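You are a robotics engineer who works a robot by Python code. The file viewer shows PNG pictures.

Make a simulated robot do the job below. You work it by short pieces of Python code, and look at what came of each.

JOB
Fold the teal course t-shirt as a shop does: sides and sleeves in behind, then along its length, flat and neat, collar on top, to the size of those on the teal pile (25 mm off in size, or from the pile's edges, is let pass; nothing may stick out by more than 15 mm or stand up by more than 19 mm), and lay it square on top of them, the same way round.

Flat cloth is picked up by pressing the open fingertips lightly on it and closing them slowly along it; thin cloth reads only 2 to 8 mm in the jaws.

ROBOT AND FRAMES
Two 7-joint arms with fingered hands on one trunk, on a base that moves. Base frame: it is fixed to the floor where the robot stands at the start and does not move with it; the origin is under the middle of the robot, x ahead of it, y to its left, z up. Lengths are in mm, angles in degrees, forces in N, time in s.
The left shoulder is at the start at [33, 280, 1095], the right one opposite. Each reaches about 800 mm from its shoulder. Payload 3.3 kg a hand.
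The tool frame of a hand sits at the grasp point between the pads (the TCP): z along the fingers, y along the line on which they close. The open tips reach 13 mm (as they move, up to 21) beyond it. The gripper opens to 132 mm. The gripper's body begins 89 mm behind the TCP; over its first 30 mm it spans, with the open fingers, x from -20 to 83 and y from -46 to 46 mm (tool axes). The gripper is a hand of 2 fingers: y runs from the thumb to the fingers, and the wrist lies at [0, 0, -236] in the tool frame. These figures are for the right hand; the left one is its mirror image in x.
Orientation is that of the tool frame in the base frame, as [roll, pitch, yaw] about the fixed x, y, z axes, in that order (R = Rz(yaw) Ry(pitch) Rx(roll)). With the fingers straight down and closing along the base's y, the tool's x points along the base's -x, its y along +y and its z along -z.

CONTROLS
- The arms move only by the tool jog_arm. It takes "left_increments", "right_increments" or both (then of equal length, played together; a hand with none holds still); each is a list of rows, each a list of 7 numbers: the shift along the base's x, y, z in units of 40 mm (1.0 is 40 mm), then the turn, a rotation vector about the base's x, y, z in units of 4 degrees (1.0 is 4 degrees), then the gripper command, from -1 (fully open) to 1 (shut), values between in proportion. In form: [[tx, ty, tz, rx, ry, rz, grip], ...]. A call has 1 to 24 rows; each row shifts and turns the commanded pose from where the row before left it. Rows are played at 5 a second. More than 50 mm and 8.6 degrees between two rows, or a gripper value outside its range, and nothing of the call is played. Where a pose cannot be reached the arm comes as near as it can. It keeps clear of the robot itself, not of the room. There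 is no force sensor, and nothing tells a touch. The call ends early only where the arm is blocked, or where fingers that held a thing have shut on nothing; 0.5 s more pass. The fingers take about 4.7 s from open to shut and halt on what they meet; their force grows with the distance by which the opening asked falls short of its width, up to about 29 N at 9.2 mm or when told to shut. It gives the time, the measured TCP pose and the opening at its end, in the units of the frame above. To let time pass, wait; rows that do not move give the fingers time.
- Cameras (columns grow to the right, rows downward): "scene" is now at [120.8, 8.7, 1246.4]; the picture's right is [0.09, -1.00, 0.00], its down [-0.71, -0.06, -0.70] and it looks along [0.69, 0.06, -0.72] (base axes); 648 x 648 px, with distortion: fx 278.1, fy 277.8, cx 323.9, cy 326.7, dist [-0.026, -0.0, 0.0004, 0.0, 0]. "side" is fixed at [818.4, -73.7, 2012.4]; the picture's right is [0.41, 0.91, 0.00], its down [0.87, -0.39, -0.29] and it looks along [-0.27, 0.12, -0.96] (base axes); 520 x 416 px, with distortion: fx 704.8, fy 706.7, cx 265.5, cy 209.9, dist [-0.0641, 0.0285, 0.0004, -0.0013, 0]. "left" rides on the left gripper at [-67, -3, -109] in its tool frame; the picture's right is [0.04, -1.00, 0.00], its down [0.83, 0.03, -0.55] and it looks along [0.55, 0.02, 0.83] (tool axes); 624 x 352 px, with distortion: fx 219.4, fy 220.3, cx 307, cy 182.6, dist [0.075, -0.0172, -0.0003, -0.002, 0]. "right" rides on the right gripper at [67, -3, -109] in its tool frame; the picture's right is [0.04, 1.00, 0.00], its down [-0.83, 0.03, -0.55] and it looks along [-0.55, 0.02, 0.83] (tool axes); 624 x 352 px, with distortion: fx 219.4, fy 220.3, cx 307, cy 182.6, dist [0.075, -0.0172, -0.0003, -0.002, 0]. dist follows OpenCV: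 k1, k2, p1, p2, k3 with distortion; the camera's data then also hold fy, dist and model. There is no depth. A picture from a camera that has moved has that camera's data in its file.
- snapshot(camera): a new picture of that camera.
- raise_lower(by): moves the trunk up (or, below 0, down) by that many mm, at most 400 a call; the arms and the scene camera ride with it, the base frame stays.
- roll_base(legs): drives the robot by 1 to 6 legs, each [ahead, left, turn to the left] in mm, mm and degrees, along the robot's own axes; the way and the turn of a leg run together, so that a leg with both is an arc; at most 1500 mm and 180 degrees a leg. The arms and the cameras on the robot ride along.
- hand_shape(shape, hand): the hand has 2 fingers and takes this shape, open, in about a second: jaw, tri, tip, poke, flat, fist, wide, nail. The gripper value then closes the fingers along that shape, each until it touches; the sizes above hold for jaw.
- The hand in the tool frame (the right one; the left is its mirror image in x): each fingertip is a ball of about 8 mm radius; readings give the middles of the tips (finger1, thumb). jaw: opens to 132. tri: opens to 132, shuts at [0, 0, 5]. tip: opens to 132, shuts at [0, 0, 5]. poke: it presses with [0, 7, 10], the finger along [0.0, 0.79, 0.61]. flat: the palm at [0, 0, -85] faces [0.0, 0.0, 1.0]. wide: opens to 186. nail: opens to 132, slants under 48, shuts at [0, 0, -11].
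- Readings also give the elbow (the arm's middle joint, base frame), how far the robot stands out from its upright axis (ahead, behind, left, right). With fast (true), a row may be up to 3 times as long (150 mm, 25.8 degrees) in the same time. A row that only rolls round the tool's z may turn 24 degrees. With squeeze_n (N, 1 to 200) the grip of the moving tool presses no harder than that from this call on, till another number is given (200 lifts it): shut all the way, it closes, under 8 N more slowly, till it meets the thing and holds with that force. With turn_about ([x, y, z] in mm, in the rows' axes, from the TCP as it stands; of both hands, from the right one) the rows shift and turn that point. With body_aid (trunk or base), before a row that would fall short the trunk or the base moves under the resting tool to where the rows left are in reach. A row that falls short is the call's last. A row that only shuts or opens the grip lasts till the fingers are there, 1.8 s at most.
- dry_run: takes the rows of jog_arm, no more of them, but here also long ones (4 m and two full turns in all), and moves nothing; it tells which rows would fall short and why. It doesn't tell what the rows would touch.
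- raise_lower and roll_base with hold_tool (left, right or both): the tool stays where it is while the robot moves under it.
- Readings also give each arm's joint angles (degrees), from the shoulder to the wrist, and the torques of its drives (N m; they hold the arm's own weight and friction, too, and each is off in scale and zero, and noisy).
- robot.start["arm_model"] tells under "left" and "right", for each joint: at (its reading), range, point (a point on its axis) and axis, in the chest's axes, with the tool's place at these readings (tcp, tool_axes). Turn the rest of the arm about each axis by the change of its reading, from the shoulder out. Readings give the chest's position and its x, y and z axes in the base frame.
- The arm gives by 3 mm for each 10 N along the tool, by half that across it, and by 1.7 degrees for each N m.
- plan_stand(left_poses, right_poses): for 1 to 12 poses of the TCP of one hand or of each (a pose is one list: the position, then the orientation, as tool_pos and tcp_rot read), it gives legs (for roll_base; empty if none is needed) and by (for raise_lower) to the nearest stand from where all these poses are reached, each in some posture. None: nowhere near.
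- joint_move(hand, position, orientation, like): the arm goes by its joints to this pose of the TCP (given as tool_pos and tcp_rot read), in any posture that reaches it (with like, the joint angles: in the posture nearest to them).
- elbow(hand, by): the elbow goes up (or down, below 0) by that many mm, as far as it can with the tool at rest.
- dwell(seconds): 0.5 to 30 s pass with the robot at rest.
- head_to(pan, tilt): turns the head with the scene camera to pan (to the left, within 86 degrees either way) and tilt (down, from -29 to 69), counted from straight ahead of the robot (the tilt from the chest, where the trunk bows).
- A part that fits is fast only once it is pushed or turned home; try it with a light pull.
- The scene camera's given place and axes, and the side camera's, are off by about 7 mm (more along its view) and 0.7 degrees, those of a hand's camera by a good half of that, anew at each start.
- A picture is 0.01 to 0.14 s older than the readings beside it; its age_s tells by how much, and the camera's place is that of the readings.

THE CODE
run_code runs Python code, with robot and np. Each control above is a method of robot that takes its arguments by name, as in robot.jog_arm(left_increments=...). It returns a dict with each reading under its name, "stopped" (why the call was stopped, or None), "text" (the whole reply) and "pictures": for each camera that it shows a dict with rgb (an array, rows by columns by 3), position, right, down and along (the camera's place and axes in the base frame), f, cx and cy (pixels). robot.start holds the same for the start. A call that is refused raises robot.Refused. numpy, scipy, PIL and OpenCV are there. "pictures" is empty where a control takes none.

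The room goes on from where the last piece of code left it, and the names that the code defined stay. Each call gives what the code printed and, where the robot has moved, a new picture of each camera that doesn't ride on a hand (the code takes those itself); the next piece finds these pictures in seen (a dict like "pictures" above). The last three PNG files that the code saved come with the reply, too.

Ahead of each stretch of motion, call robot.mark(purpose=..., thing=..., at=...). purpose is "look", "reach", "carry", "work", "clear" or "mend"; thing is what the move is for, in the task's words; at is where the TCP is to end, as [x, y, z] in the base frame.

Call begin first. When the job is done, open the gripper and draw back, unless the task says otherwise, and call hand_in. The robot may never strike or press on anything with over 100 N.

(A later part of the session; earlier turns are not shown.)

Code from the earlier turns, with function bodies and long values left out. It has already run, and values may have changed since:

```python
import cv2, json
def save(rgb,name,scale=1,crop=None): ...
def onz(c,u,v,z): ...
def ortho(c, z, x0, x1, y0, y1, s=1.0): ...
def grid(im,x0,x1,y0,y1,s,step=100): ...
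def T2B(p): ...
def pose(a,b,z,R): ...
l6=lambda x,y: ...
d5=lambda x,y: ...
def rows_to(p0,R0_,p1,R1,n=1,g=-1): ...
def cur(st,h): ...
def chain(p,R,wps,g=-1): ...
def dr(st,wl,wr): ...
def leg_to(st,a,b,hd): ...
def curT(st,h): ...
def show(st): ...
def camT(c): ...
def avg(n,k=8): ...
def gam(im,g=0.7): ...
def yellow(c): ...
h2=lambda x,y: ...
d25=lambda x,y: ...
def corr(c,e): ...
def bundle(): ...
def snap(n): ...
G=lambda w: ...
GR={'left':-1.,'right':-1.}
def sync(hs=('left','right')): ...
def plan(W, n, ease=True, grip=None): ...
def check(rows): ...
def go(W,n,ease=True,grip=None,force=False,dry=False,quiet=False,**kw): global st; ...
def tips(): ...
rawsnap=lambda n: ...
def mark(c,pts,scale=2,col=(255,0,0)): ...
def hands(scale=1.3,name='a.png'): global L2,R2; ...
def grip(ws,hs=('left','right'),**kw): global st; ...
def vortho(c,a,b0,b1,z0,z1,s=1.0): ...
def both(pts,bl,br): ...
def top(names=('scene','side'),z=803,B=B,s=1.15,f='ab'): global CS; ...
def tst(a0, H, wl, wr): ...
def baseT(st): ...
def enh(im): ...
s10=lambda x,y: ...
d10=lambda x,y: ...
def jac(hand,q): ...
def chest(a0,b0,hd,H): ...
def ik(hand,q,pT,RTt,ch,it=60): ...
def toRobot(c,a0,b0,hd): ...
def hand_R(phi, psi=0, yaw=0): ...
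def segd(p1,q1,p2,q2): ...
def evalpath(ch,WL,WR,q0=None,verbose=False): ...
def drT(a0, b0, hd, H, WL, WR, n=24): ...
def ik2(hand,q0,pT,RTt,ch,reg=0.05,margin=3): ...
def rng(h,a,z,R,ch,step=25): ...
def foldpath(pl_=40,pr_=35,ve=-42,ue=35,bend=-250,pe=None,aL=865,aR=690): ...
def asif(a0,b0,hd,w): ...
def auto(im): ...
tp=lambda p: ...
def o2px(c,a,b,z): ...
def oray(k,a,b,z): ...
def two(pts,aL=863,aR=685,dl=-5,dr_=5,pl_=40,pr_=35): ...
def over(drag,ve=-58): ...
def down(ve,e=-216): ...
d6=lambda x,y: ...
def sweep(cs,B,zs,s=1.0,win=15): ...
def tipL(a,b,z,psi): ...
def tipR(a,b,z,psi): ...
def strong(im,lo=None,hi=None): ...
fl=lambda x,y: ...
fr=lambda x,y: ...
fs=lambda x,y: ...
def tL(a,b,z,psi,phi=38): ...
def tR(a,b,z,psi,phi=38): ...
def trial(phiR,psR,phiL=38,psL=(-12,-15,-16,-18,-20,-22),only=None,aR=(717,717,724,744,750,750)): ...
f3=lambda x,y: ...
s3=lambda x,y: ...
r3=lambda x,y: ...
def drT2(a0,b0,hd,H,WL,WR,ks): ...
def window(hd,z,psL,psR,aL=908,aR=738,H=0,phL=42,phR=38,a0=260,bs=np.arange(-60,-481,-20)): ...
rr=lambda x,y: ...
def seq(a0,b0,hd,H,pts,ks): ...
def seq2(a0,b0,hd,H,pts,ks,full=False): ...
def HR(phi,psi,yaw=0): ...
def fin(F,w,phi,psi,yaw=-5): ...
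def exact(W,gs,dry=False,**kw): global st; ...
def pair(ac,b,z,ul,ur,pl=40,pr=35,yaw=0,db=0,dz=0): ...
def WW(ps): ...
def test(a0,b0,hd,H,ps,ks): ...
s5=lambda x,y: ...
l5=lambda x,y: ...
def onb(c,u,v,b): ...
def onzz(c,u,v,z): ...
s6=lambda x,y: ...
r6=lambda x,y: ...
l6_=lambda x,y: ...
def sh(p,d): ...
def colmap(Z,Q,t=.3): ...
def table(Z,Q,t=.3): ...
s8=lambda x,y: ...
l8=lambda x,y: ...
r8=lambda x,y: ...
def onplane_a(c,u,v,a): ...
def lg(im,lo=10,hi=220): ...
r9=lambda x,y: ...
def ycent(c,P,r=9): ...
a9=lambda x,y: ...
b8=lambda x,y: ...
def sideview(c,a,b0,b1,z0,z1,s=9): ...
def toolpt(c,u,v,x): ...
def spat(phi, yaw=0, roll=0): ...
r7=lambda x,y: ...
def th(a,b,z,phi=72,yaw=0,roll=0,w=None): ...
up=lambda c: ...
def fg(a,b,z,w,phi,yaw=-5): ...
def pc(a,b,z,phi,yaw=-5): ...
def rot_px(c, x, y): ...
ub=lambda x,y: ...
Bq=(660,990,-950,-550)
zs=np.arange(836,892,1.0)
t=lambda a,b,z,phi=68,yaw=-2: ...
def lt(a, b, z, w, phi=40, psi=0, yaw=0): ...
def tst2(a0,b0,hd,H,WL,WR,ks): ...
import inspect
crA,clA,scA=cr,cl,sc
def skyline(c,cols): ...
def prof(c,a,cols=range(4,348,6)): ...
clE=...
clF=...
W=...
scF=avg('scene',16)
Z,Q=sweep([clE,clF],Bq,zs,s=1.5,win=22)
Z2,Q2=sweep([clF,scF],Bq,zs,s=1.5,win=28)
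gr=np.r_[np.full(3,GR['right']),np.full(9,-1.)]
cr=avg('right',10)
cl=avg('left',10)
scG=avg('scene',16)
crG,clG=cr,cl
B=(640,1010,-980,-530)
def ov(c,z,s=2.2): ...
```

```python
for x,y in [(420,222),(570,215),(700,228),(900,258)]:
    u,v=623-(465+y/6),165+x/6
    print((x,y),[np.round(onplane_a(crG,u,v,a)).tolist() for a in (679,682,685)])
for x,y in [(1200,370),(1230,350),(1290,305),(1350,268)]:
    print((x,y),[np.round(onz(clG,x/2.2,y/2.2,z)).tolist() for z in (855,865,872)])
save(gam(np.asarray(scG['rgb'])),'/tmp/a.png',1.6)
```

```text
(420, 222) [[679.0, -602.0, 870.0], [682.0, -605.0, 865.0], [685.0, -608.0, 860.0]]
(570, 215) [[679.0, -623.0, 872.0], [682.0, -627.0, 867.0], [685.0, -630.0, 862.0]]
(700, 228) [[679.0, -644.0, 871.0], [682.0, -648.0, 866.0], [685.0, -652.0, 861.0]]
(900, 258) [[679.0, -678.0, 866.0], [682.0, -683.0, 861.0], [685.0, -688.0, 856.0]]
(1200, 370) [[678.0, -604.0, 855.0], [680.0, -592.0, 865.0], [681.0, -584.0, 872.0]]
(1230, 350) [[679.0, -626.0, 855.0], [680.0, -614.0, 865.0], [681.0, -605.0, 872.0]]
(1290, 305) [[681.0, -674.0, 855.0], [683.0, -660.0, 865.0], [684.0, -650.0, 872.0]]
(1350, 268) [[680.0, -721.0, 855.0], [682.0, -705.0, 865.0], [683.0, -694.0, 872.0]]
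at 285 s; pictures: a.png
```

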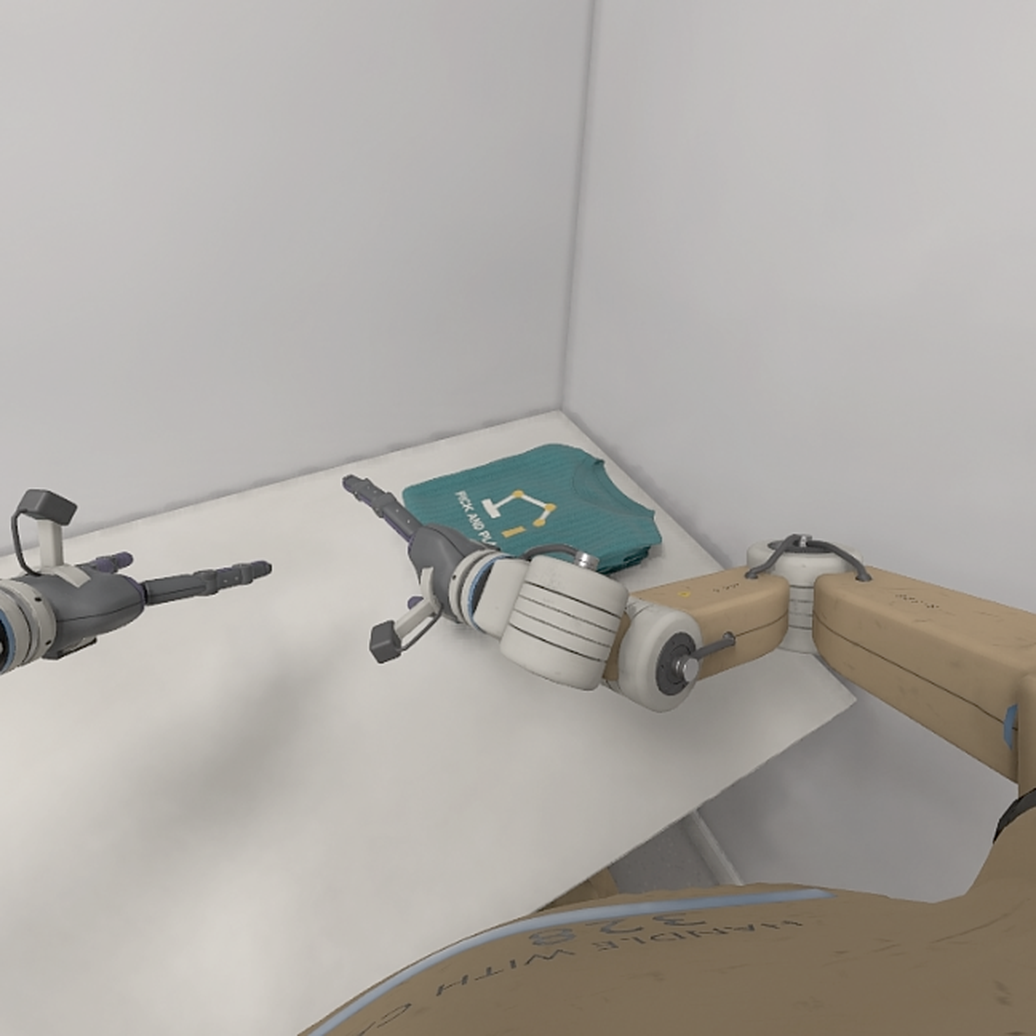

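Request:
hand_in()

```text
Handed in.
```

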